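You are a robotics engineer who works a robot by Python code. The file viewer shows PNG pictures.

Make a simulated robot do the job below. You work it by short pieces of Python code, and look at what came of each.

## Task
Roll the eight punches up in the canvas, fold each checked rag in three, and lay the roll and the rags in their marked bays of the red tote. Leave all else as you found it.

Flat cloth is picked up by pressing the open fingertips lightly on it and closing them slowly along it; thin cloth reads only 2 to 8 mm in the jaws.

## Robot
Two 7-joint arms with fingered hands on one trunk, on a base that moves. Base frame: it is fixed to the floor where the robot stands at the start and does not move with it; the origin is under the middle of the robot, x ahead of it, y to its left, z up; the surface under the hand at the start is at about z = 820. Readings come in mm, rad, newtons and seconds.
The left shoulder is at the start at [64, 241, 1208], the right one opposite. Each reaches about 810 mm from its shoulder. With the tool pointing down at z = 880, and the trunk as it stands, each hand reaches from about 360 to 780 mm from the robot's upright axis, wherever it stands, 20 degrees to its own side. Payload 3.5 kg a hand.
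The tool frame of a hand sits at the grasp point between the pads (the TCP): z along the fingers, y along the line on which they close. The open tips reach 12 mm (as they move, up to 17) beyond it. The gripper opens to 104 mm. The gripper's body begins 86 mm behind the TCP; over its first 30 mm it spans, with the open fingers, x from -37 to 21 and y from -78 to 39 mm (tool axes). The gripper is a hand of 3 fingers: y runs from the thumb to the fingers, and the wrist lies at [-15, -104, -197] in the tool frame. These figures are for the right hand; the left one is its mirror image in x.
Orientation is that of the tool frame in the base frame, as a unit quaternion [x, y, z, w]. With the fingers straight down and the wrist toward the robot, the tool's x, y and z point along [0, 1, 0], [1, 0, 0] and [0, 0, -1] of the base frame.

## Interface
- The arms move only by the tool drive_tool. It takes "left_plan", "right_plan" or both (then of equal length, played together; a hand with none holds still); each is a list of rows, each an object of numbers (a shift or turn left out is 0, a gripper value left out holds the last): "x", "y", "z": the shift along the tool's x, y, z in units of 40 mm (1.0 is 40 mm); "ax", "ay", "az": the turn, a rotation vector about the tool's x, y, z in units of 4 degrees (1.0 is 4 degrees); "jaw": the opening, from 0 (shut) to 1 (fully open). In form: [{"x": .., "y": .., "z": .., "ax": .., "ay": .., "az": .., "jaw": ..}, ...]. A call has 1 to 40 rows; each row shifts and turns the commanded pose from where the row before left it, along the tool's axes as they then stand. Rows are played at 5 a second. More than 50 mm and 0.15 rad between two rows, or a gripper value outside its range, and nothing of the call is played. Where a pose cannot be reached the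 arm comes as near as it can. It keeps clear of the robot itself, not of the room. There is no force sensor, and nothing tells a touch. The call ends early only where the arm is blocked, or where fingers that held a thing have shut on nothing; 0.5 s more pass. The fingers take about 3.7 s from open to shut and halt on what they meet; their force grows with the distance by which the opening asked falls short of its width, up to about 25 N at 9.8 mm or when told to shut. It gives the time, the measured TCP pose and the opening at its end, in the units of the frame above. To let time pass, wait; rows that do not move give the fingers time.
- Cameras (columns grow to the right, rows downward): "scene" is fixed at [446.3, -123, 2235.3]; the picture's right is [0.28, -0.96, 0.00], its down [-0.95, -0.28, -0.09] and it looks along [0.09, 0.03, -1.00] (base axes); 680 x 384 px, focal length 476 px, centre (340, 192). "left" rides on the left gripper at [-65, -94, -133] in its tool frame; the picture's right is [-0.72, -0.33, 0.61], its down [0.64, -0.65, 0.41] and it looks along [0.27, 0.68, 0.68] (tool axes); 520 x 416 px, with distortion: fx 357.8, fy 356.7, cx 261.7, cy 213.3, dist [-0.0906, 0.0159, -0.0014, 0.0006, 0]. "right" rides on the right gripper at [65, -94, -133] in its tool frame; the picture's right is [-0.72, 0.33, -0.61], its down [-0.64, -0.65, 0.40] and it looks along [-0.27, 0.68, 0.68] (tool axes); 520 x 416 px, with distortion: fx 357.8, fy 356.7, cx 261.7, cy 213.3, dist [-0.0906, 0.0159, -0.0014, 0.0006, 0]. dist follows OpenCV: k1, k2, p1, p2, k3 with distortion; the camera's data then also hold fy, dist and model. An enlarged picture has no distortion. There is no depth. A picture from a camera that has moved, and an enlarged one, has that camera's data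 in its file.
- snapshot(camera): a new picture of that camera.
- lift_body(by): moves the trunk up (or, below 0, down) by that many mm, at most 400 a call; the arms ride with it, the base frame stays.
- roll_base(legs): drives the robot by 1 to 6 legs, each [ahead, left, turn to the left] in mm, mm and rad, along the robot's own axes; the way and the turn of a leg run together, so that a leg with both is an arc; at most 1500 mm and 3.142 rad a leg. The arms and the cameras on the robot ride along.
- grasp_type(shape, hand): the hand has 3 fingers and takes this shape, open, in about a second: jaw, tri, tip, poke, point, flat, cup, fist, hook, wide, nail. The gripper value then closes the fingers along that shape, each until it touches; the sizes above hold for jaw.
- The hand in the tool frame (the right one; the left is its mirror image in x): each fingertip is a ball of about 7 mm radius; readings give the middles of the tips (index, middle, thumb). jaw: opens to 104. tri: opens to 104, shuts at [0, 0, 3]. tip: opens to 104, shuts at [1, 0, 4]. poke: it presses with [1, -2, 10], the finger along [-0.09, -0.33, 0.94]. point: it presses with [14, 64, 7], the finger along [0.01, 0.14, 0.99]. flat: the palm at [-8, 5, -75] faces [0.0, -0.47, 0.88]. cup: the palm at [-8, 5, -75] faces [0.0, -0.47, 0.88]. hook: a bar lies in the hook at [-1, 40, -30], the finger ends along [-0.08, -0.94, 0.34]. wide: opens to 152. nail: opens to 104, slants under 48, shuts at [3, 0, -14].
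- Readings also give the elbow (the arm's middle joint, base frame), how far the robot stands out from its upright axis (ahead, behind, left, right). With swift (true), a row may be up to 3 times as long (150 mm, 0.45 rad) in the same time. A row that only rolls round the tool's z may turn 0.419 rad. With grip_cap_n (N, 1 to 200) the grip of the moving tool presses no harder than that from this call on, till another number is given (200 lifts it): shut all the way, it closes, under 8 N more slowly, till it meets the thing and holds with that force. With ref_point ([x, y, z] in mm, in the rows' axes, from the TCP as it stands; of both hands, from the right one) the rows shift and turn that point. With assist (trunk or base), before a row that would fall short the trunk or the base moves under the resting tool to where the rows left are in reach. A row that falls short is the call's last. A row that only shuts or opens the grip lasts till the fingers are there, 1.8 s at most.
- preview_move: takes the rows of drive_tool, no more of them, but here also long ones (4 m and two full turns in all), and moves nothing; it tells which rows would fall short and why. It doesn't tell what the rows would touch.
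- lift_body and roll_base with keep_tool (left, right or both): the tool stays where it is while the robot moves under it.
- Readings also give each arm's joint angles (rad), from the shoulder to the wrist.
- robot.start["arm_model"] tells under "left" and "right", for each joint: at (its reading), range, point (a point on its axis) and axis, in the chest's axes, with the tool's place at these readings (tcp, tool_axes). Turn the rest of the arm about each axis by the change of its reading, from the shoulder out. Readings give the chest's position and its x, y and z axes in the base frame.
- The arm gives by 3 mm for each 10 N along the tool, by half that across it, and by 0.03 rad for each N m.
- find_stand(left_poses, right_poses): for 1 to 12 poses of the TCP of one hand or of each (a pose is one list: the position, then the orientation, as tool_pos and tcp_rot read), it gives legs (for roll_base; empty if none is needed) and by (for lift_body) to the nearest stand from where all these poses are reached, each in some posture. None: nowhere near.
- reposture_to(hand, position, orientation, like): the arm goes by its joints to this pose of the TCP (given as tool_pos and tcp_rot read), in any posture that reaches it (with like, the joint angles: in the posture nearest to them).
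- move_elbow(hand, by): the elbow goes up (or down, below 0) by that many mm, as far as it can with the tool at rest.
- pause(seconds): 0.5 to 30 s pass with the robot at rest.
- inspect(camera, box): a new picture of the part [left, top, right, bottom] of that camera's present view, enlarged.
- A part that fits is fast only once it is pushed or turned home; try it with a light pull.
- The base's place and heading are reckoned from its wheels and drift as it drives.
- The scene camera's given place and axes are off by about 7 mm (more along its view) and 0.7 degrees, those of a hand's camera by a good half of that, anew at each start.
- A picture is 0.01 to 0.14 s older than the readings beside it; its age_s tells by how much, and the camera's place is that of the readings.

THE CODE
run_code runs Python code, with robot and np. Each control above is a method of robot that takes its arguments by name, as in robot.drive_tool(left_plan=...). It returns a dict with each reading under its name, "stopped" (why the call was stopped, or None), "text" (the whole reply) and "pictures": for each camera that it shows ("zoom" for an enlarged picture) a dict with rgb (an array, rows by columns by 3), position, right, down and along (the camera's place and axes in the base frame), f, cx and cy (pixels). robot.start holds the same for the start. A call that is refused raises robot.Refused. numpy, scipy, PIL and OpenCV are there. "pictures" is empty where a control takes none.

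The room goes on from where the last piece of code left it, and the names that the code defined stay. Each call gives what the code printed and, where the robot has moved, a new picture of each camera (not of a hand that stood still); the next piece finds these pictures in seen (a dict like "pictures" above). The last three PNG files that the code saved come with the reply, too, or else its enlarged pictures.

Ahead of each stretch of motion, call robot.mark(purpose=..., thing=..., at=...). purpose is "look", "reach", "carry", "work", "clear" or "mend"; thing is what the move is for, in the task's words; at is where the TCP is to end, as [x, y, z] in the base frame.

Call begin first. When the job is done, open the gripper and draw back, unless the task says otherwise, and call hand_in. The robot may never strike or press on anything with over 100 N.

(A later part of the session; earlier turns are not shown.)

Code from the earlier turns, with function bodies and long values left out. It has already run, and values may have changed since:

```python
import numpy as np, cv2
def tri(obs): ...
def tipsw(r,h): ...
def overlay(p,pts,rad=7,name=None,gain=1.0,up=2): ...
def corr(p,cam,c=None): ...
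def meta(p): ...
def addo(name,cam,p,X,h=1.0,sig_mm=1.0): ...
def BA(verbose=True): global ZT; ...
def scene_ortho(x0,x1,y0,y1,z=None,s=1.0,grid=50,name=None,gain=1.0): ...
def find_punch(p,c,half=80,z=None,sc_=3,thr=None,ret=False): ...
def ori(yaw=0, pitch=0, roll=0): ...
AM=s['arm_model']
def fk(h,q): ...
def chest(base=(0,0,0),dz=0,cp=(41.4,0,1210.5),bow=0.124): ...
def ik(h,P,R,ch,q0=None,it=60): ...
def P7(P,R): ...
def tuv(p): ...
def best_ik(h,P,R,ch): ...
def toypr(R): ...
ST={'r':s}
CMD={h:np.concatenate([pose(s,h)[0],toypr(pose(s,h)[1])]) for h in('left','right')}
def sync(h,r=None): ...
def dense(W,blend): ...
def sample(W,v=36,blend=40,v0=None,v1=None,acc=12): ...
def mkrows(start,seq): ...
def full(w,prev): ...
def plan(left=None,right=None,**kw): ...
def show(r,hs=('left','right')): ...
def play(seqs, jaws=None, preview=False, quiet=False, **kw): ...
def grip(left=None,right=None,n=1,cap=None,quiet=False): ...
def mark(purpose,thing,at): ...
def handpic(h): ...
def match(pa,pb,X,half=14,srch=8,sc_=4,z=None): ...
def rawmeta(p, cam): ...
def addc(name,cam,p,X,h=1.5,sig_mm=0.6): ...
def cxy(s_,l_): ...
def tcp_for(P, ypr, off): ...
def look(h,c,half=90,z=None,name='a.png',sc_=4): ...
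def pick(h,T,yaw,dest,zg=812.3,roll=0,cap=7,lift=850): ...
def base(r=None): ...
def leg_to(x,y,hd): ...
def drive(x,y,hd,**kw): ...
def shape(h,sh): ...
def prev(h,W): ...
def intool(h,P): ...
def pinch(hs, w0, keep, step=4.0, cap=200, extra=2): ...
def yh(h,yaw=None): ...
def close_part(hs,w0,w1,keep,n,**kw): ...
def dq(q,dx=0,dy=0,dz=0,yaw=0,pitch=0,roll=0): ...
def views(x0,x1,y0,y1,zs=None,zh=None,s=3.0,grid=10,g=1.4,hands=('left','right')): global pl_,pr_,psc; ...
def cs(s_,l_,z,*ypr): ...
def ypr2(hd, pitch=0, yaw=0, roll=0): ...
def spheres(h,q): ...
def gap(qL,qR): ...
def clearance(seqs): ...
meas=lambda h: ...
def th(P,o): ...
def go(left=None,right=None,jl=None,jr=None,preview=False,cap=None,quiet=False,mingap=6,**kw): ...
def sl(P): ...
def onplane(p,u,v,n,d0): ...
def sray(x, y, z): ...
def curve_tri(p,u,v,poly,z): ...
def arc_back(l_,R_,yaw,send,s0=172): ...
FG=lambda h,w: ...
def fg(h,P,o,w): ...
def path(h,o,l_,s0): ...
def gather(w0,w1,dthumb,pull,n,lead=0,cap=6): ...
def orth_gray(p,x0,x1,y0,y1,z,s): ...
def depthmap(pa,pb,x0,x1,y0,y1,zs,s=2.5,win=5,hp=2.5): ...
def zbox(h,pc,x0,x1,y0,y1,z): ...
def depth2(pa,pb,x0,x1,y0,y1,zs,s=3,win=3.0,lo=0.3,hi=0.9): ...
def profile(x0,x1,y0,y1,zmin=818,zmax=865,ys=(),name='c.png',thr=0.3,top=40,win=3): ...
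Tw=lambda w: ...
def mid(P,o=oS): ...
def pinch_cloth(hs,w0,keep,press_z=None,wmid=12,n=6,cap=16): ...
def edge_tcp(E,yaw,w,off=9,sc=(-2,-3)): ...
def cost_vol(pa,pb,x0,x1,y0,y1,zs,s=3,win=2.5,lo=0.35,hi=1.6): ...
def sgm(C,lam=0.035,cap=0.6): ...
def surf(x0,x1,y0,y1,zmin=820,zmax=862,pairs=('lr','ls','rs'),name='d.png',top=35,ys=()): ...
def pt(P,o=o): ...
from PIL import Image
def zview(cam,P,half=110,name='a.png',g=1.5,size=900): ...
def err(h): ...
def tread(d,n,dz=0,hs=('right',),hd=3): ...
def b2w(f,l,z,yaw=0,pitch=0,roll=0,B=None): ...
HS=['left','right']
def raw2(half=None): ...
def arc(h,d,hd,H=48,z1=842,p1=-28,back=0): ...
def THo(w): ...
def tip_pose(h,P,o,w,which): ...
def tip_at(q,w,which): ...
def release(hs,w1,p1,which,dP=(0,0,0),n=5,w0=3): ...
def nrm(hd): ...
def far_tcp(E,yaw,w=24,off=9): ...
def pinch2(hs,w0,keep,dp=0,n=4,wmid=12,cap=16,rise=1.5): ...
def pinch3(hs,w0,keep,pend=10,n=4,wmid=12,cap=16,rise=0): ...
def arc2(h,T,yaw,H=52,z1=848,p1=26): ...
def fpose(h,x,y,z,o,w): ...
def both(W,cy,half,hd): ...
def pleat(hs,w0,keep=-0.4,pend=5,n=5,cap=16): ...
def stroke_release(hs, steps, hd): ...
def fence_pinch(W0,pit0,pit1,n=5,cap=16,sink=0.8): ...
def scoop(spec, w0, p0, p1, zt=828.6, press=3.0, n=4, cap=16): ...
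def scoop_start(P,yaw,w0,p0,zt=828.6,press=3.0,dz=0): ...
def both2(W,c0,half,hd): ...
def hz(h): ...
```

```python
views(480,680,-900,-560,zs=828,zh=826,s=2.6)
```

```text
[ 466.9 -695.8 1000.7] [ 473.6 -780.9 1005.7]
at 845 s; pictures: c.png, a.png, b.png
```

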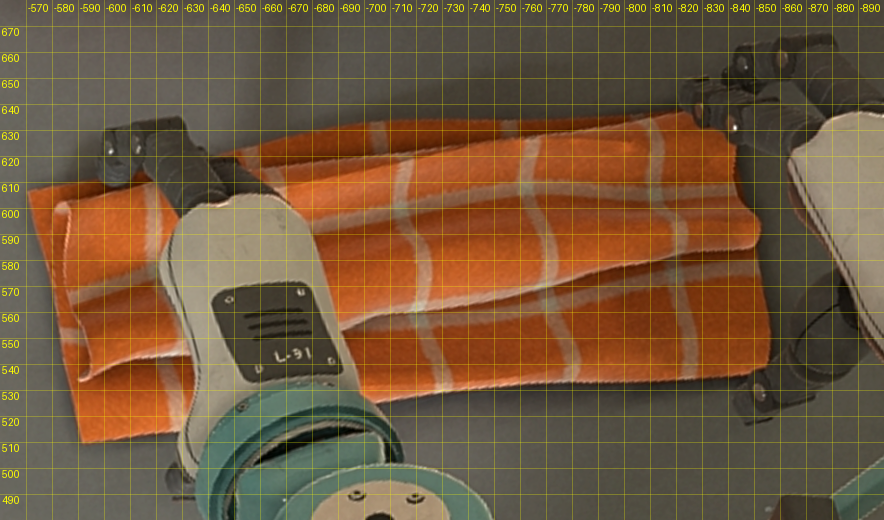

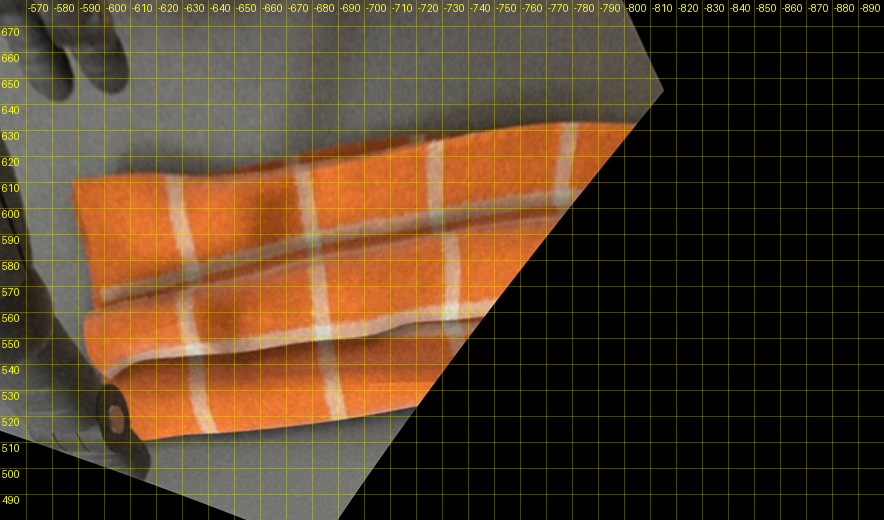

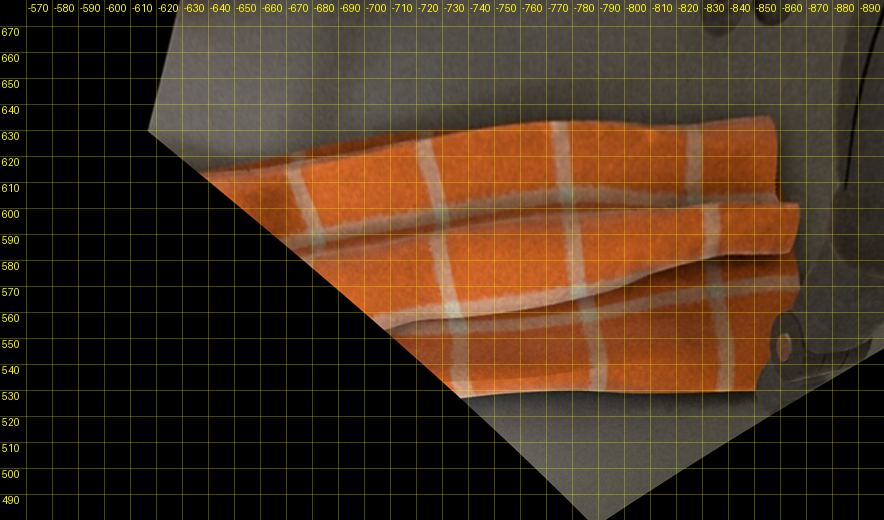

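```python
zview('left',(570,-650,830),110,'a.png',g=1.5); zview('right',(585,-815,830),110,'b.png',g=1.7)
p=robot.snapshot(camera='scene')['pictures']['scene']; Image.fromarray(p['rgb']).resize((1360,768),Image.LANCZOS).save('c.png')
```

```text
left [np.float64(231.22270982931832), np.float64(163.31897121306906), np.float64(451.2227098293183), np.float64(339.31897121306906)] (417, 520, 3) 1.7307692307692308
right [np.float64(86.2601836002566), np.float64(179.40350026210155), np.float64(306.2601836002566), np.float64(355.40350026210155)] (417, 520, 3) 1.7307692307692308
at 847 s; pictures: a.png, b.png, c.png
```

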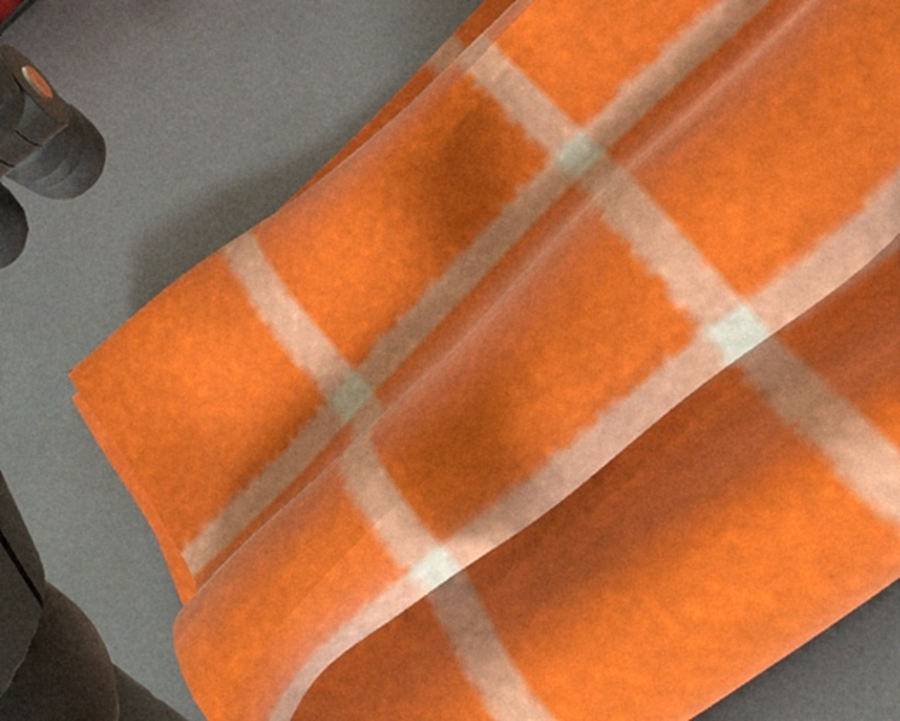

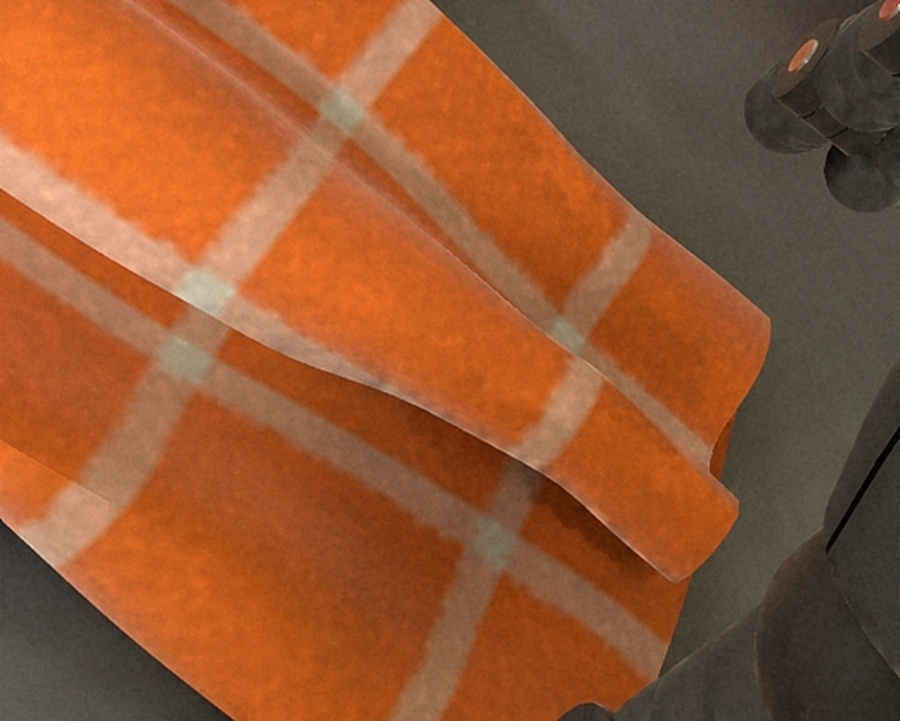

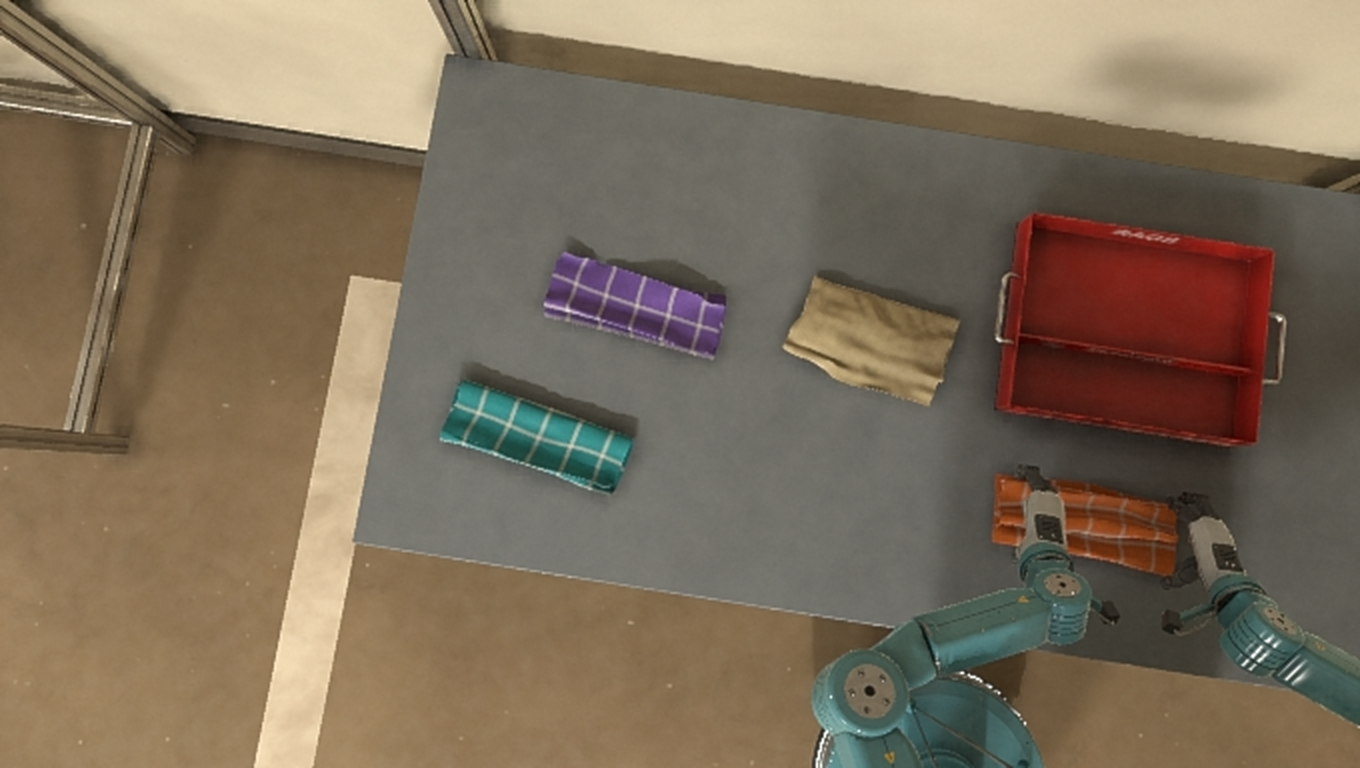

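```python
print(AM['left']['range'],AM['right']['range'])
def rel(b,f,l,z):
    c,s=np.cos(np.radians(b[2])),np.sin(np.radians(b[2])); return np.array([b[0]+c*f-s*l,b[1]+s*f+c*l,z])
b0=(0,0,0)
for f_ in (420,480,540,600,650):
    for yaw in (90,75):
        out=[]
        for roll in (0,15,30):
            for pit in (0,):
                q,e,el,m=best_ik('left',rel(b0,f_,85,832),ori(-yaw,pit,roll),chest(b0))
                out.append(f'roll{roll}: e={e:.0f} m={m:.2f} {np.round(q,1).tolist()}')
        print(f_,yaw,' | '.join(out))
```

```text
[[-1.15192, 2.96706], [-0.40143, 2.56563], [-2.56563, 2.56563], [0.03491, 2.51327], [-2.86234, 2.86234], [-2.00713, 2.00713], [-3.00197, 3.00197]] [[-1.15192, 2.96706], [-0.40143, 2.56563], [-2.56563, 2.56563], [0.03491, 2.51327], [-2.86234, 2.86234], [-2.00713, 2.00713], [-3.00197, 3.00197]]
420 90 roll0: e=0 m=0.74 [0.7, 0.6, -0.9, 1.7, 1.3, -1.3, -0.8] | roll15: e=0 m=0.56 [0.7, 0.7, -0.9, 2.0, 1.0, -1.1, -0.7] | roll30: e=0 m=0.42 [0.1, 0.2, -0.3, 2.1, 0.6, -1.3, -1.3]
420 75 roll0: e=0 m=0.65 [0.7, 0.6, -0.8, 1.9, 1.1, -1.2, -0.5] | roll15: e=0 m=0.47 [0.5, 0.5, -0.7, 2.0, 0.7, -1.2, -0.5] | roll30: e=0 m=0.36 [0.3, 0.5, -0.8, 2.2, 0.4, -1.1, -0.5]
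480 90 roll0: e=0 m=0.72 [0.9, 0.4, -0.9, 1.5, 1.3, -1.3, -0.9] | roll15: e=0 m=0.81 [0.7, 0.5, -0.8, 1.7, 1.1, -1.1, -0.9] | roll30: e=0 m=0.64 [0.8, 0.7, -1.0, 1.9, 0.9, -0.8, -0.8]
480 75 roll0: e=0 m=0.80 [0.8, 0.5, -0.8, 1.6, 1.1, -1.2, -0.6] | roll15: e=0 m=0.71 [0.6, 0.5, -0.7, 1.8, 0.8, -1.2, -0.6] | roll30: e=0 m=0.57 [0.5, 0.5, -0.8, 1.9, 0.5, -1.0, -0.6]
540 90 roll0: e=0 m=0.70 [1.0, 0.3, -0.9, 1.1, 1.4, -1.3, -1.1] | roll15: e=0 m=0.85 [0.9, 0.5, -0.9, 1.4, 1.2, -1.1, -1.1] | roll30: e=0 m=0.90 [0.9, 0.6, -1.1, 1.6, 1.1, -0.8, -0.9]
540 75 roll0: e=0 m=0.75 [0.9, 0.4, -0.8, 1.3, 1.2, -1.2, -0.8] | roll15: e=0 m=0.85 [0.8, 0.5, -0.9, 1.5, 1.0, -1.0, -0.7] | roll30: e=0 m=0.81 [0.8, 0.5, -1.0, 1.7, 0.7, -0.9, -0.5]
600 90 roll0: e=1 m=0.16 [1.3, -0.1, -0.3, 0.2, 0.9, -1.3, -1.6] | roll15: e=0 m=0.69 [1.1, 0.3, -0.9, 1.0, 1.3, -1.1, -1.3] | roll30: e=0 m=0.86 [1.0, 0.5, -1.1, 1.3, 1.2, -0.8, -1.2]
600 75 roll0: e=0 m=0.58 [1.1, 0.2, -0.8, 0.8, 1.3, -1.2, -1.1] | roll15: e=0 m=0.72 [1.0, 0.3, -0.9, 1.2, 1.1, -1.0, -0.9] | roll30: e=0 m=0.83 [0.9, 0.4, -1.0, 1.4, 0.8, -0.8, -0.7]
650 90 roll0: e=43 m=0.30 [1.3, 0.0, -0.8, 0.3, 1.4, -1.3, -1.5] | roll15: e=1 m=0.16 [1.3, -0.1, -0.3, 0.2, 0.9, -1.1, -1.8] | roll30: e=0 m=0.71 [1.1, 0.3, -1.1, 0.9, 1.4, -0.8, -1.4]
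650 75 roll0: e=20 m=0.30 [1.2, -0.1, -0.2, 0.3, 0.8, -1.2, -1.3] | roll15: e=0 m=0.56 [1.1, 0.2, -0.8, 0.8, 1.2, -1.0, -1.1] | roll30: e=0 m=0.71 [1.0, 0.3, -1.0, 1.1, 1.0, -0.7, -0.9]
at 847 s; pictures: none, as the robot has not moved
```

```python
HS=('left','right')
F={'left':(599,-632),'right':(622,-818)}; W0={'left':24,'right':17}; W1={'left':62,'right':58}
o=(6,1.5,0)
mark('mend','orange rag: smooth the top layer',fpose('left',*F['left'],829,o,W1['left']))
seqs=plan([fpose('left',*F['left'],856,o,W0['left'])],[fpose('right',*F['right'],856,o,W0['right'])],v=4)
n=len(seqs['left']); print(n)
play(seqs,{h:{0:W0[h]} for h in HS},grip_cap_n=16)
raw2(80)
```

```text
9
L t 849.7 pos [ 579.3 -634.4  859.4] ypr [6.  1.4 0.3] err [-0.7 -0.4  0.4] w 22.8 el [302.0, -418.0, 1122.0] q [1.39, 0.44, -1.66, 1.55, 0.63, -1.12, 1.34]
R t 849.7 pos [ 606.4 -819.1  859.3] ypr [5.9 1.3 0.3] err [-0.1  0.5  0.2] w 17.2 el [386.0, -1099.0, 1094.0] q [1.27, 0.44, -1.48, 1.54, 0.55, -1.22, 1.29]
left [np.float64(191.42694937464677), np.float64(219.62705214256653), np.float64(351.42694937464677), np.float64(347.6270521425665)] (417, 520, 3) 1.3461538461538463
right [np.float64(178.00680978102605), np.float64(220.20568479817723), np.float64(338.00680978102605), np.float64(348.20568479817723)] (417, 520, 3) 1.3461538461538463
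at 850 s; pictures: scene, right, left, a.png, b.png
```

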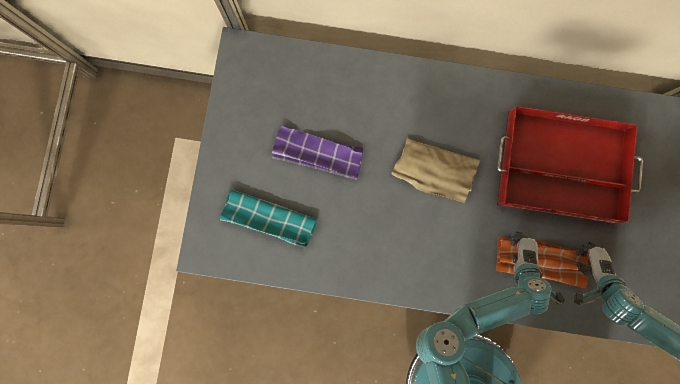

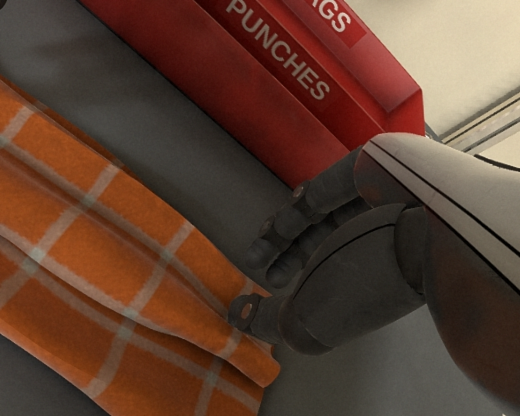

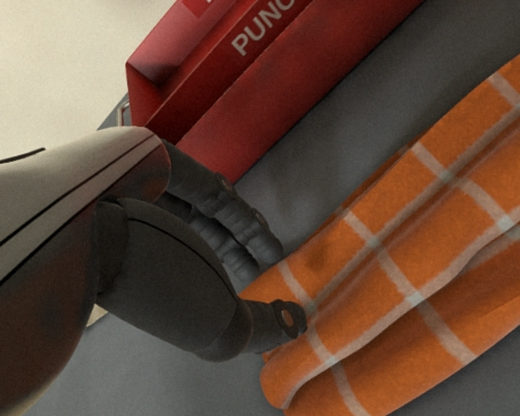

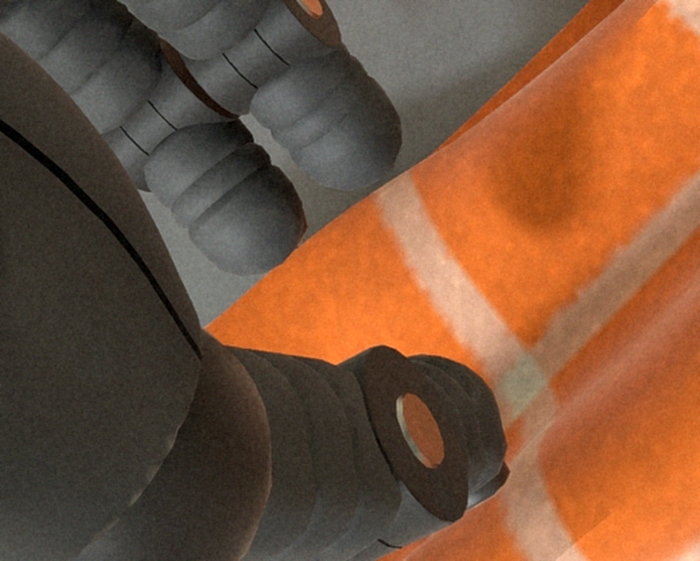

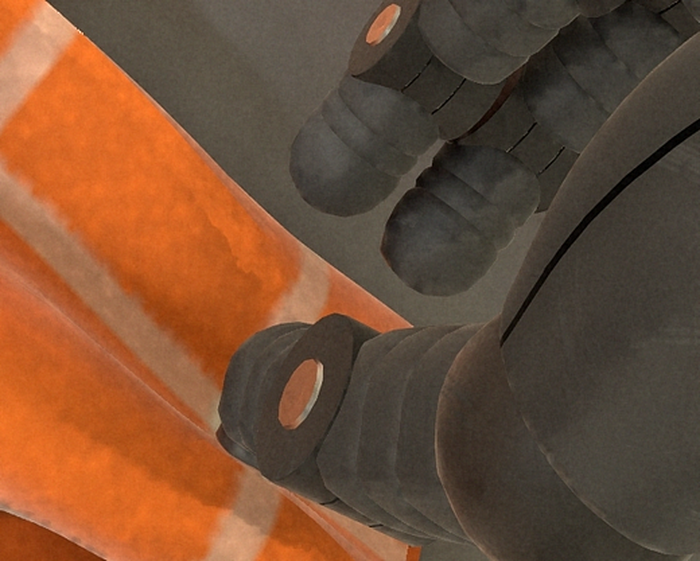

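```python
Z=[848,841,835,830,828.5,828.5,828.5,828.5,828.5,828.5]
WW={'left':[24,27,30,33.5,37,42,47,52,57,62],'right':[17,20.5,24,28,33,38,43,48,53,58]}
seqs={h:np.array([fpose(h,*F[h],z,o,w) for z,w in zip(Z,WW[h])]) for h in HS}
r=play(seqs,{h:dict(enumerate(WW[h])) for h in HS})
for h in HS: print(np.round(tipsw(r,h),1).tolist())
views(480,680,-900,-560,zs=828,zh=826,s=2.6)
```

```text
L t 852.3 pos [ 561.2 -636.1  833.8] ypr [6.  1.2 0.2] err [ 0.1 -0.1  2.8] w 64.2 el [294.0, -415.0, 1105.0] q [1.33, 0.46, -1.66, 1.58, 0.55, -1.12, 1.39]
R t 852.3 pos [ 586.8 -820.4  834.8] ypr [5.9 1.  0.4] err [0.7 1.4 3.7] w 62.2 el [378.0, -1103.0, 1078.0] q [1.21, 0.45, -1.49, 1.58, 0.48, -1.22, 1.34]
[[599.4, -637.8, 830.5], [597.7, -621.2, 830.7], [517.9, -640.8, 830.7]]
[[622.6, -810.6, 832.0], [624.3, -827.8, 830.6], [544.1, -823.9, 831.0]]
[ 472.5 -710.2  964.1] [ 480.4 -764.7  970.7]
at 852 s; pictures: scene, right, left, c.png, a.png, b.png
```

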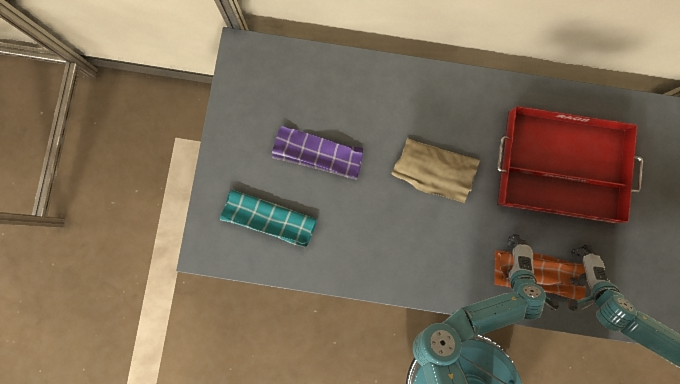

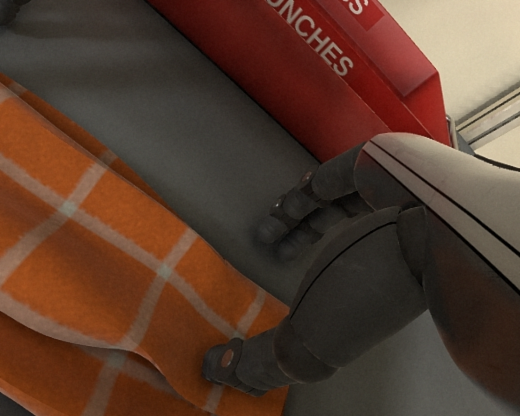

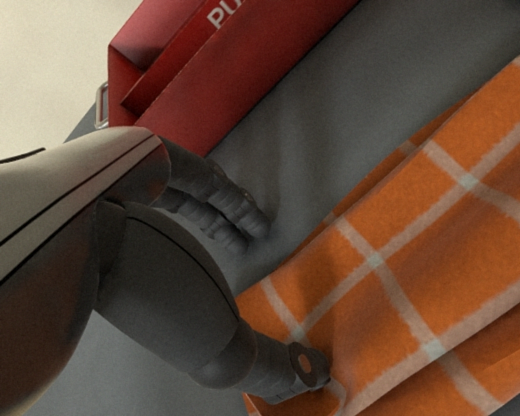

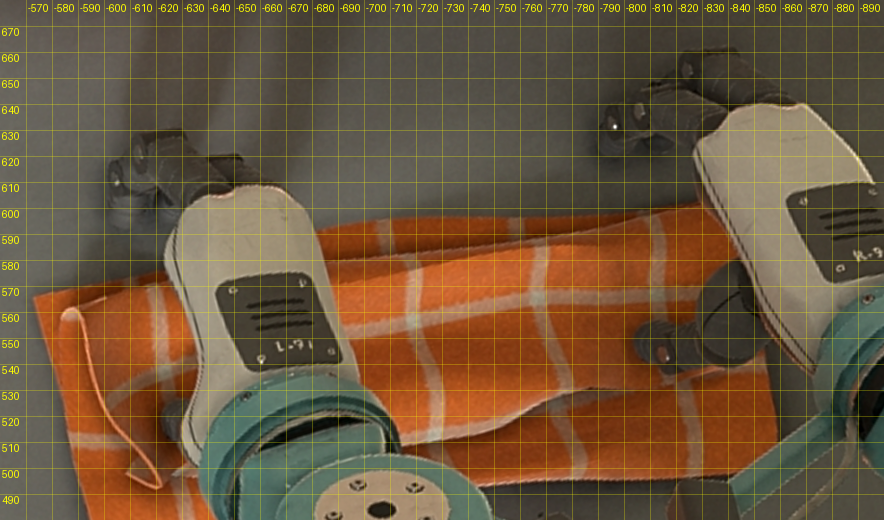

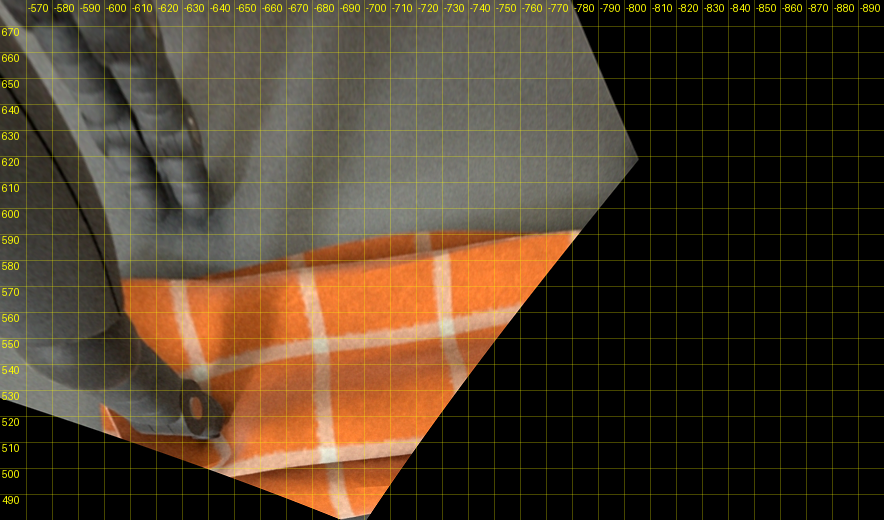

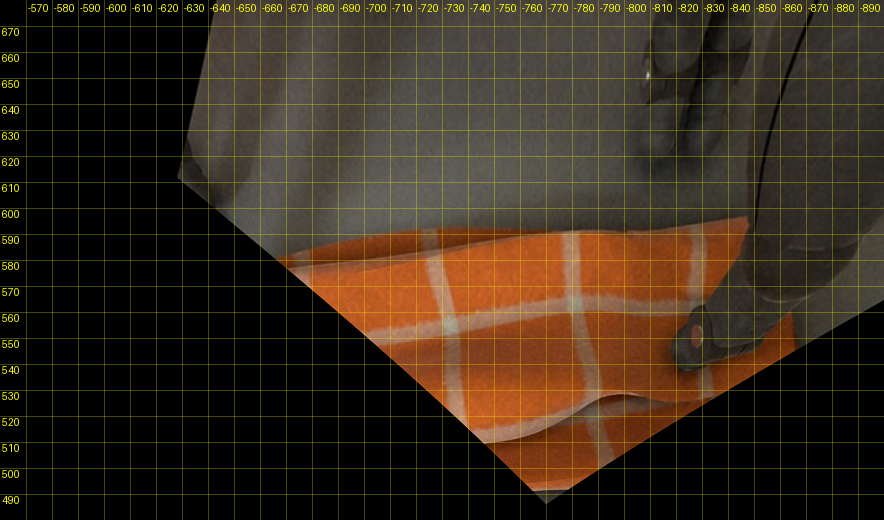

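```python
mark('reach','orange rag',(524,-624,866))
hd=5.5
go([[561,-636,856,6,1,0],[530,-626,872,hd-70,2,0],[524,-624,868,hd-90,2,0]],[[586,-821,856,6,1,0],[552,-830,872,hd+70,2,0],[544,-831,868,hd+90,2,0]],jl=65,jr=65,v=30)
views(450,650,-900,-560,zs=828,zh=826,s=2.6)
```

```text
L t 856.4 pos [ 523.5 -623.8  868.3] ypr [-84.6   2.1   0.2] err [-0.5  0.2  0.3] w 65.6 el [286.0, -387.0, 1131.0] q [1.4, 0.56, -1.58, 1.25, 2.02, -0.97, -1.17]
R t 856.4 pos [ 544.4 -830.5  868.8] ypr [95.2  2.2 -0.1] err [0.4 0.5 0.8] w 65.6 el [383.0, -1141.0, 1120.0] q [1.35, 0.59, -1.5, 1.36, 1.88, -0.92, -0.98]
[ 451.2 -531.1  997. ] [ 486.6 -938.8 1001.8]
at 856 s; pictures: scene, right, left, c.png, a.png, b.png
```

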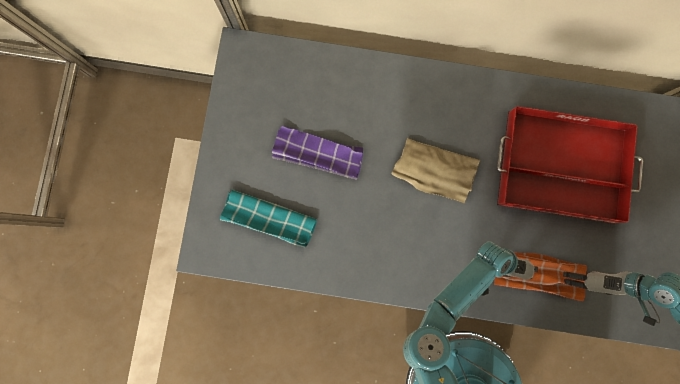

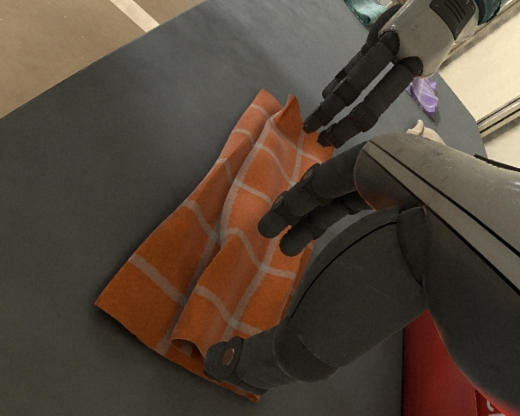

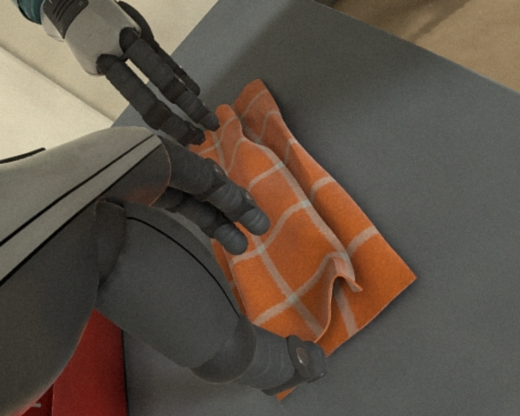

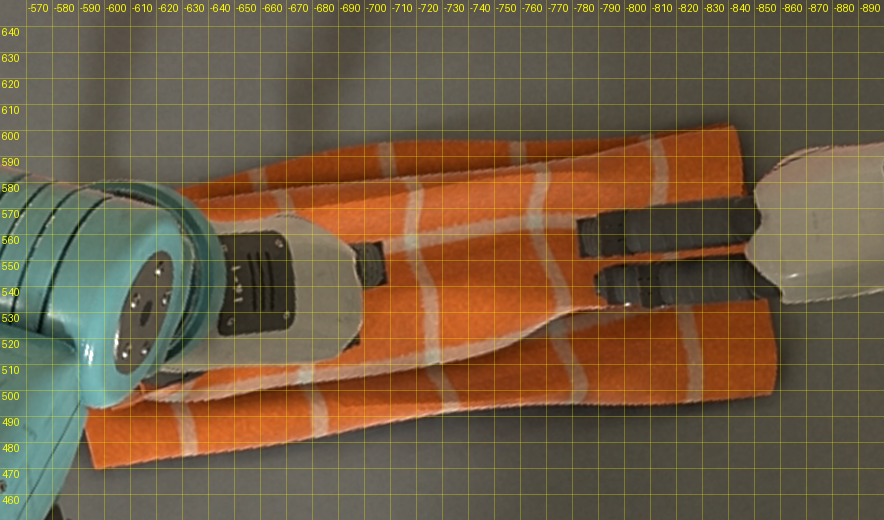

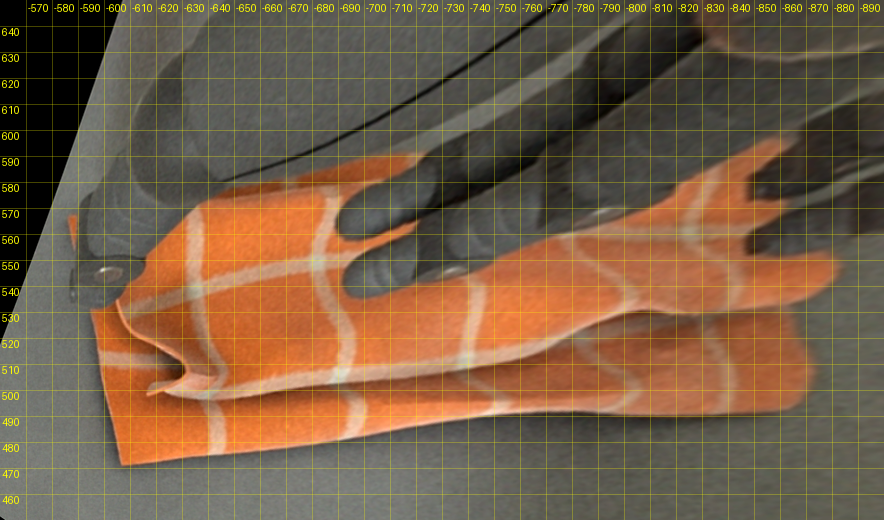

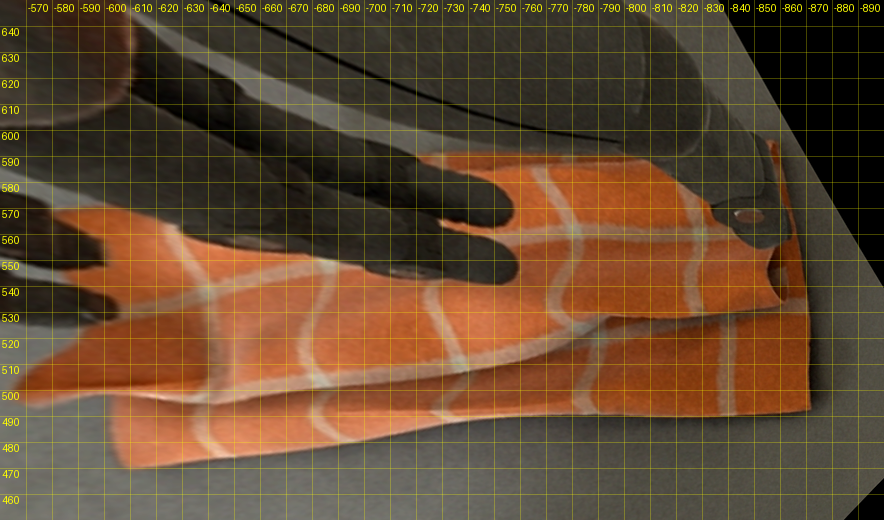

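```python
def epose(h,P,yaw,w,dz=3.2,roll=0):
    D=w+15.; pit=np.degrees(np.arcsin((dz+1.3)/D))
    return fpose(h,*P,(yaw,pit,roll),w)
YW={'left':hd-90,'right':hd+90}
FP={'left':np.array([535.,-666.5]),'right':np.array([546.,-795.5])}
q={h:epose(h,[*FP[h],828.3],YW[h],65) for h in HS}; print(q)
go([dq(q['left'],0,0,10),q['left']],[dq(q['right'],0,0,10),q['right']],v=12,blend=5)
for h in HS: print(np.round(tipsw(ST['r'],h),1).tolist(),ST['r'][h+'_fingertips'])
raw2(100)
```

```text
{'left': array([ 531.2, -627. ,  829.6,  -84.5,    3.2,    0. ]), 'right': array([ 549.8, -835. ,  829.6,   95.5,    3.2,    0. ])}
L t 857.6 pos [ 530.7 -627.2  834. ] ypr [-84.4   2.8  -0. ] err [-0.5 -0.2  4.4] w 65.4 el [292.0, -406.0, 1113.0] q [1.34, 0.49, -1.59, 1.11, 2.06, -0.96, -1.27]
R t 857.6 pos [ 550.3 -834.2  834. ] ypr [95.2  2.7 -0.1] err [0.5 0.8 4.4] w 65.0 el [379.0, -1130.0, 1100.0] q [1.27, 0.55, -1.48, 1.24, 1.89, -0.91, -1.09]
[[528.9, -667.0, 831.8], [545.6, -664.8, 832.0], [525.6, -585.8, 828.8]] [[-5.7, 39.3, 4.1], [11.2, 38.7, 3.9], [-1.0, -41.9, 3.2]]
[[540.6, -795.3, 832.1], [557.7, -794.2, 832.1], [552.0, -875.6, 828.7]] [[6.2, 39.5, 3.8], [-11.0, 39.0, 3.8], [2.0, -41.6, 3.3]]
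left [np.float64(172.61443262041826), np.float64(200.28851983160092), np.float64(372.61443262041826), np.float64(360.2885198316009)] (417, 520, 3) 1.3461538461538463
right [np.float64(157.62773367760616), np.float64(204.66842577961984), np.float64(357.62773367760616), np.float64(364.66842577961984)] (417, 520, 3) 1.3461538461538463
at 858 s; pictures: scene, right, left, a.png, b.png
```

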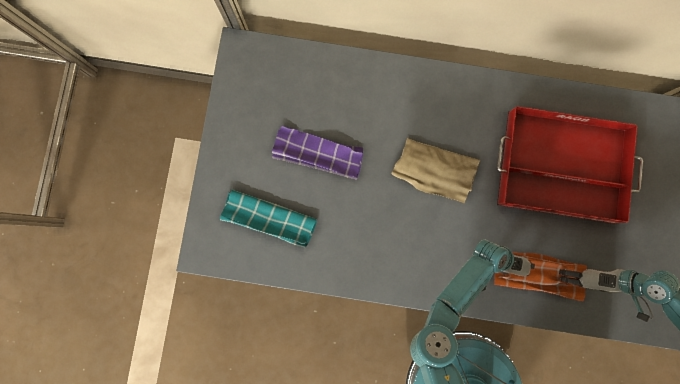

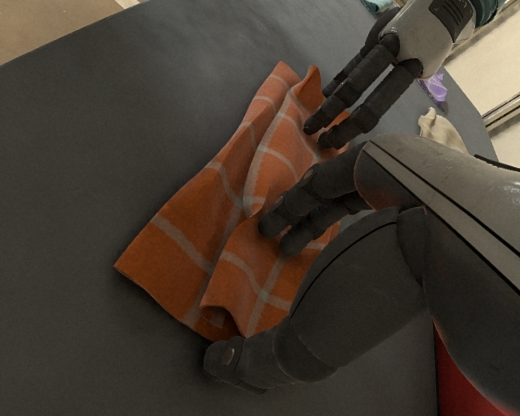

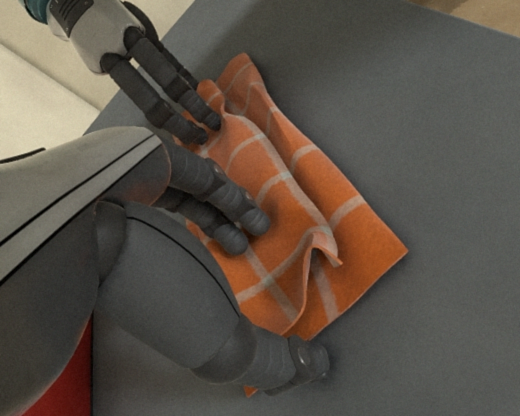

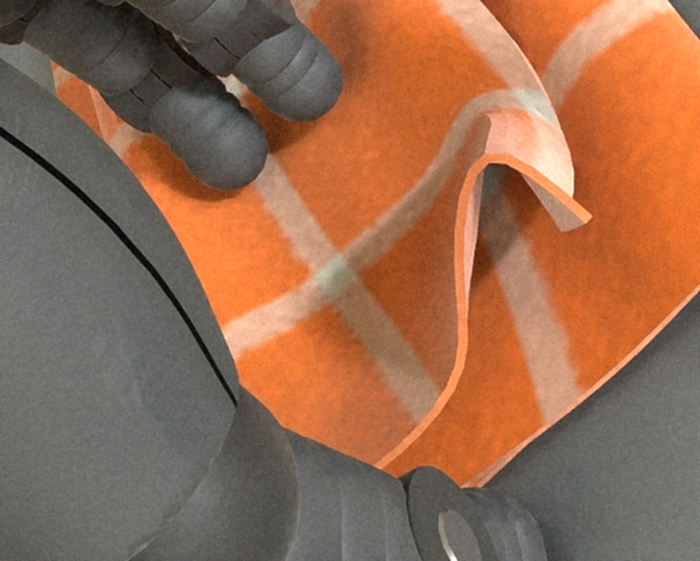

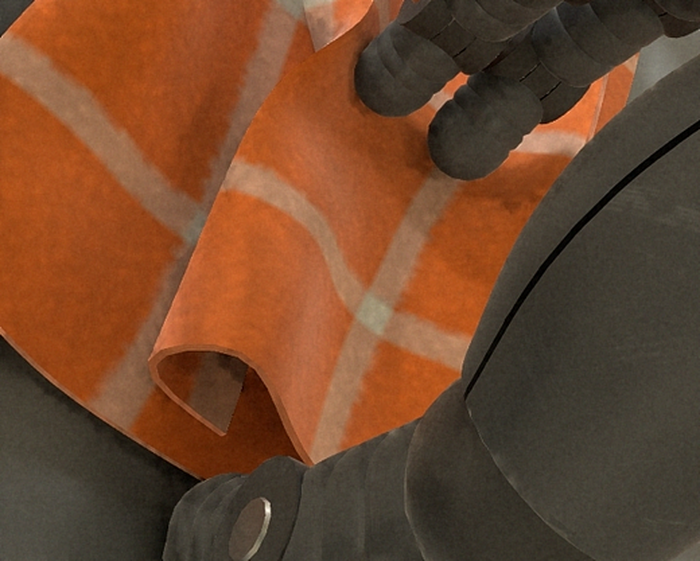

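```python
def eclose(ws,zf=828.0,dz=1.3,cap=16):
    seqs={h:np.array([epose(h,[*FP[h],zf],YW[h],w,dz) for w in ws]) for h in HS}
    r=play(seqs,{h:dict(enumerate(ws)) for h in HS},grip_cap_n=cap)
    for h in HS: print(np.round(tipsw(r,h),1).tolist(),r[h+'_fingertips'])
eclose([65,61,56,51,46,41,37])
raw2(100)
```

```text
L t 859.6 pos [ 532.2 -641.5  833.2] ypr [-84.4   3.    0.2] err [-0.3 -0.5  3. ] w 36.2 el [295.0, -413.0, 1111.0] q [1.34, 0.46, -1.58, 1.11, 2.04, -0.94, -1.25]
R t 859.6 pos [ 548.7 -819.   834.2] ypr [95.2  2.9 -0.2] err [0.2 2.  4. ] w 36.8 el [383.0, -1121.0, 1103.0] q [1.29, 0.52, -1.52, 1.24, 1.9, -0.88, -1.07]
[[528.8, -667.5, 830.3], [546.1, -666.7, 831.8], [529.8, -618.8, 829.0]] [[-5.9, 25.4, 4.2], [11.4, 26.3, 2.8], [-0.2, -23.0, 3.0]]
[[540.4, -793.6, 831.4], [556.9, -792.8, 831.4], [551.1, -844.8, 829.8]] [[6.0, 25.9, 4.1], [-10.5, 25.2, 4.1], [-0.1, -26.1, 3.1]]
left [np.float64(172.89161501365817), np.float64(200.65276636909732), np.float64(372.89161501365817), np.float64(360.6527663690973)] (417, 520, 3) 1.3461538461538463
right [np.float64(156.9706637338292), np.float64(204.96051683486206), np.float64(356.9706637338292), np.float64(364.96051683486206)] (417, 520, 3) 1.3461538461538463
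at 860 s; pictures: scene, right, left, a.png, b.png
```

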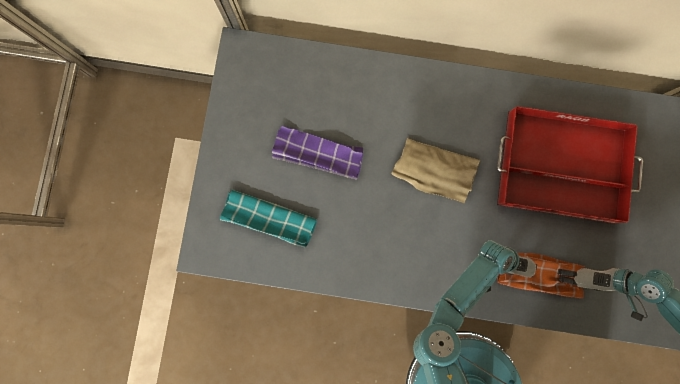

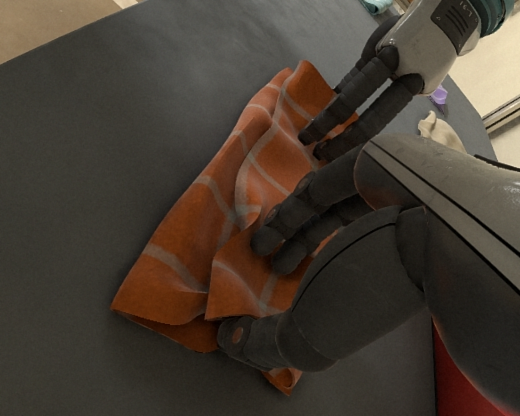

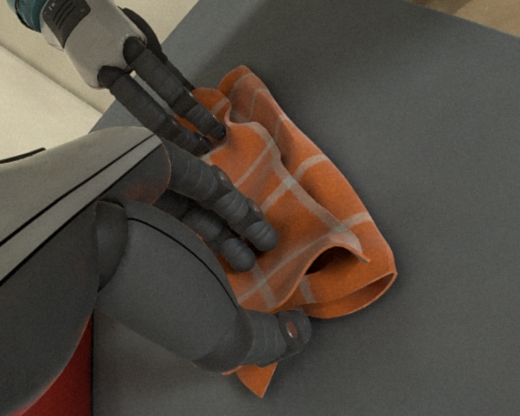

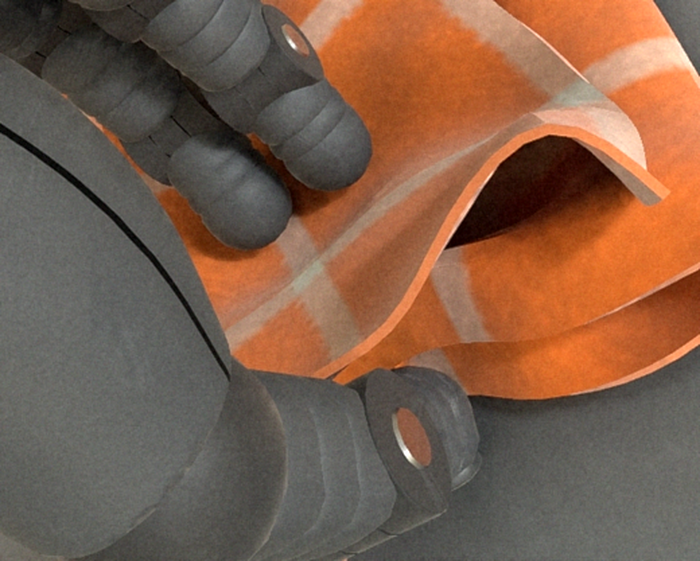

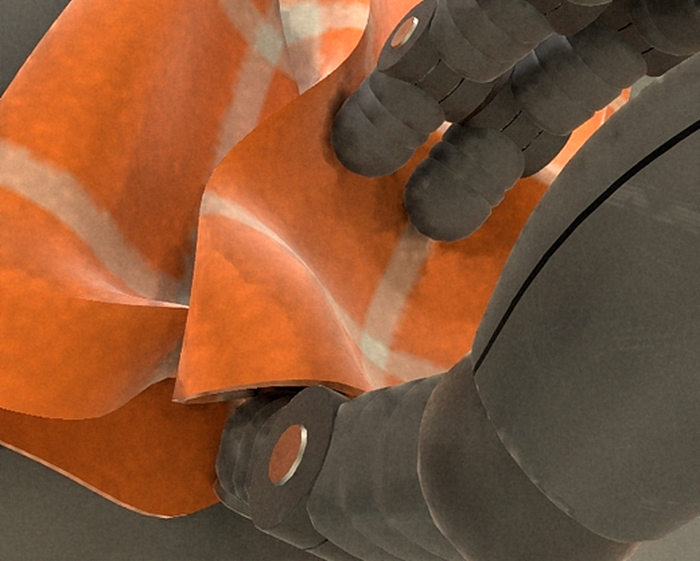

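```python
scene_ortho(450,650,-900,-560,z=828,s=2.6,grid=10,name='c.png',gain=1.3)
zview('left',(520,-660,830),170,'a.png',g=1.6); zview('right',(535,-800,830),170,'b.png',g=1.9)
```

```text
left [np.float64(116.38117013970128), np.float64(106.00284707554172), np.float64(456.3811701397013), np.float64(378.0028470755417)] (417, 520, 3) 1.7307692307692308
right [np.float64(77.06585310043107), np.float64(109.90285331135186), np.float64(417.06585310043107), np.float64(381.90285331135186)] (417, 520, 3) 1.7307692307692308
at 860 s; pictures: c.png, a.png, b.png
```

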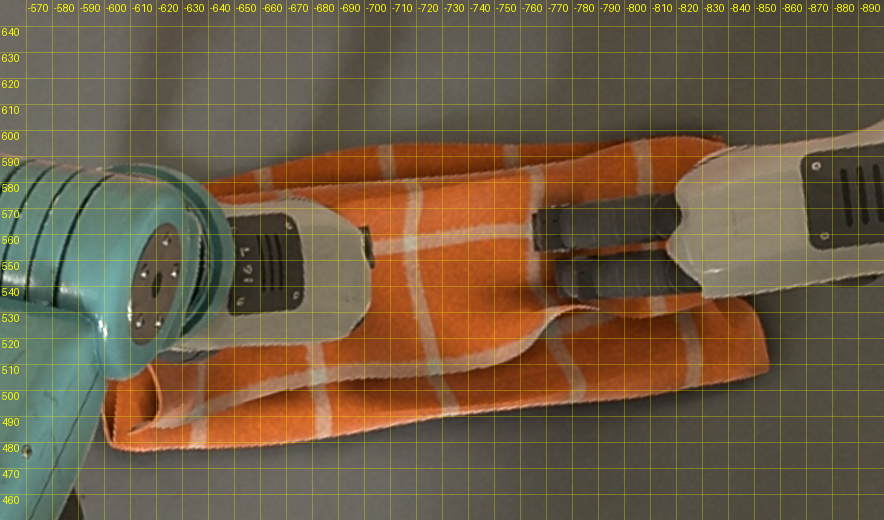

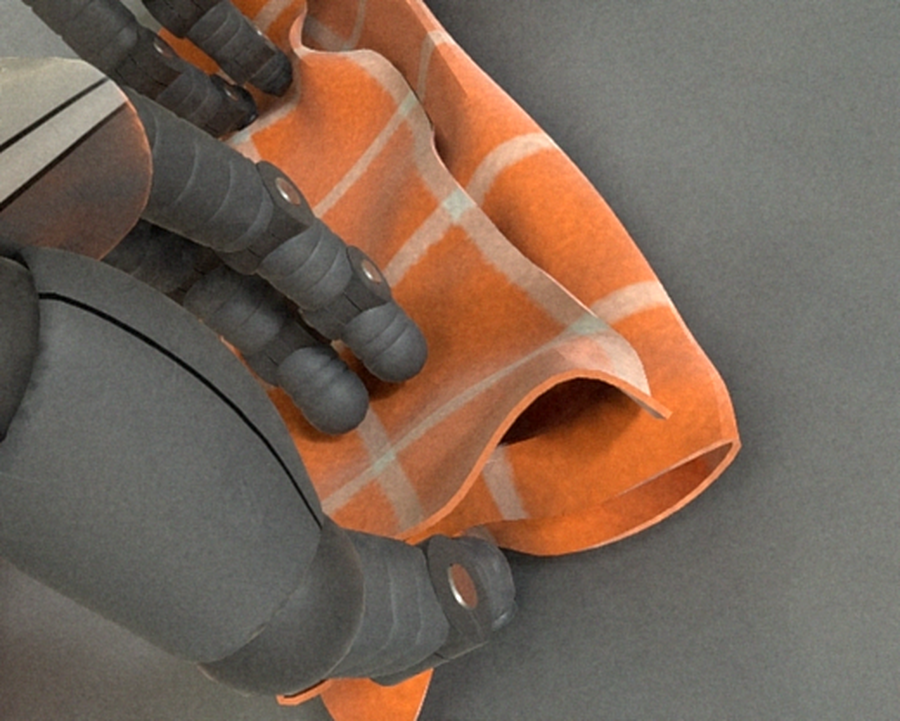

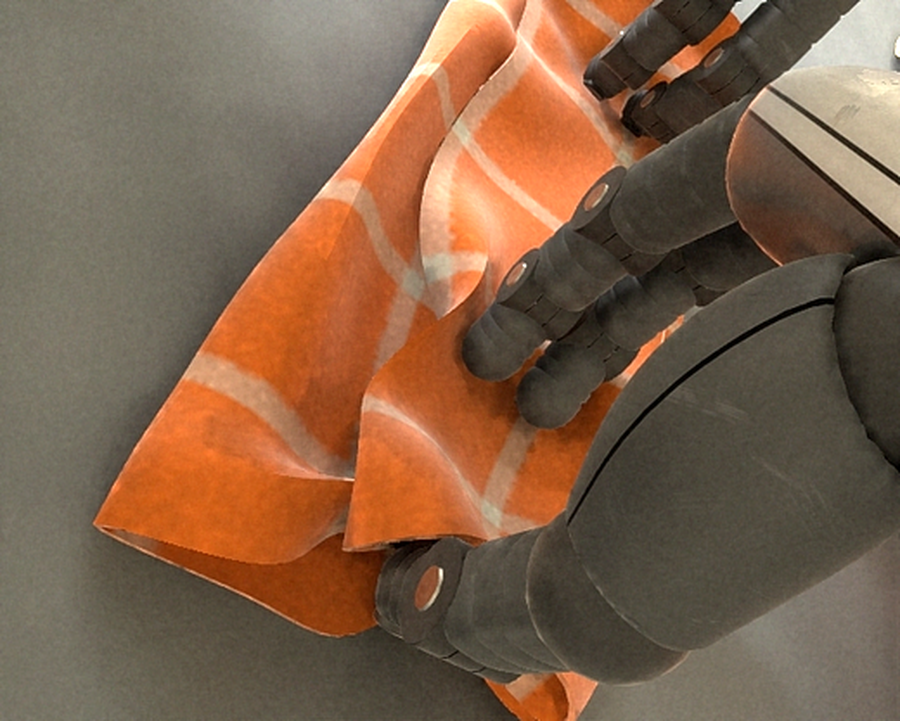

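```python
eclose([33,29,25,21,17],zf=828.2,dz=1.6)
raw2(100)
```

```text
L t 861.7 pos [ 532.8 -651.1  832.5] ypr [-84.3   5.   -0.1] err [-0.7 -0.3  2.2] w 13.6 el [295.0, -417.0, 1105.0] q [1.32, 0.45, -1.56, 1.09, 2.07, -0.94, -1.28]
R t 861.7 pos [ 547.7 -810.3  832.8] ypr [95.4  5.5  0.1] err [0.2 0.9 2.5] w 12.8 el [381.0, -1118.0, 1095.0] q [1.26, 0.5, -1.48, 1.21, 1.93, -0.88, -1.12]
[[527.9, -663.4, 830.2], [545.2, -662.7, 831.2], [531.2, -643.4, 830.6]] [[-6.1, 11.5, 3.3], [11.2, 12.6, 2.4], [-0.8, -8.0, 1.2]]
[[540.7, -801.2, 830.8], [557.4, -797.8, 830.8], [546.6, -817.2, 831.4]] [[6.1, 9.5, 2.9], [-10.8, 11.3, 3.1], [1.7, -6.9, 0.7]]
left [np.float64(172.5962743745149), np.float64(200.02182652132012), np.float64(372.5962743745149), np.float64(360.0218265213201)] (417, 520, 3) 1.3461538461538463
right [np.float64(157.1646672762862), np.float64(205.74687300622725), np.float64(357.1646672762862), np.float64(365.74687300622725)] (417, 520, 3) 1.3461538461538463
at 862 s; pictures: scene, right, left, a.png, b.png
```

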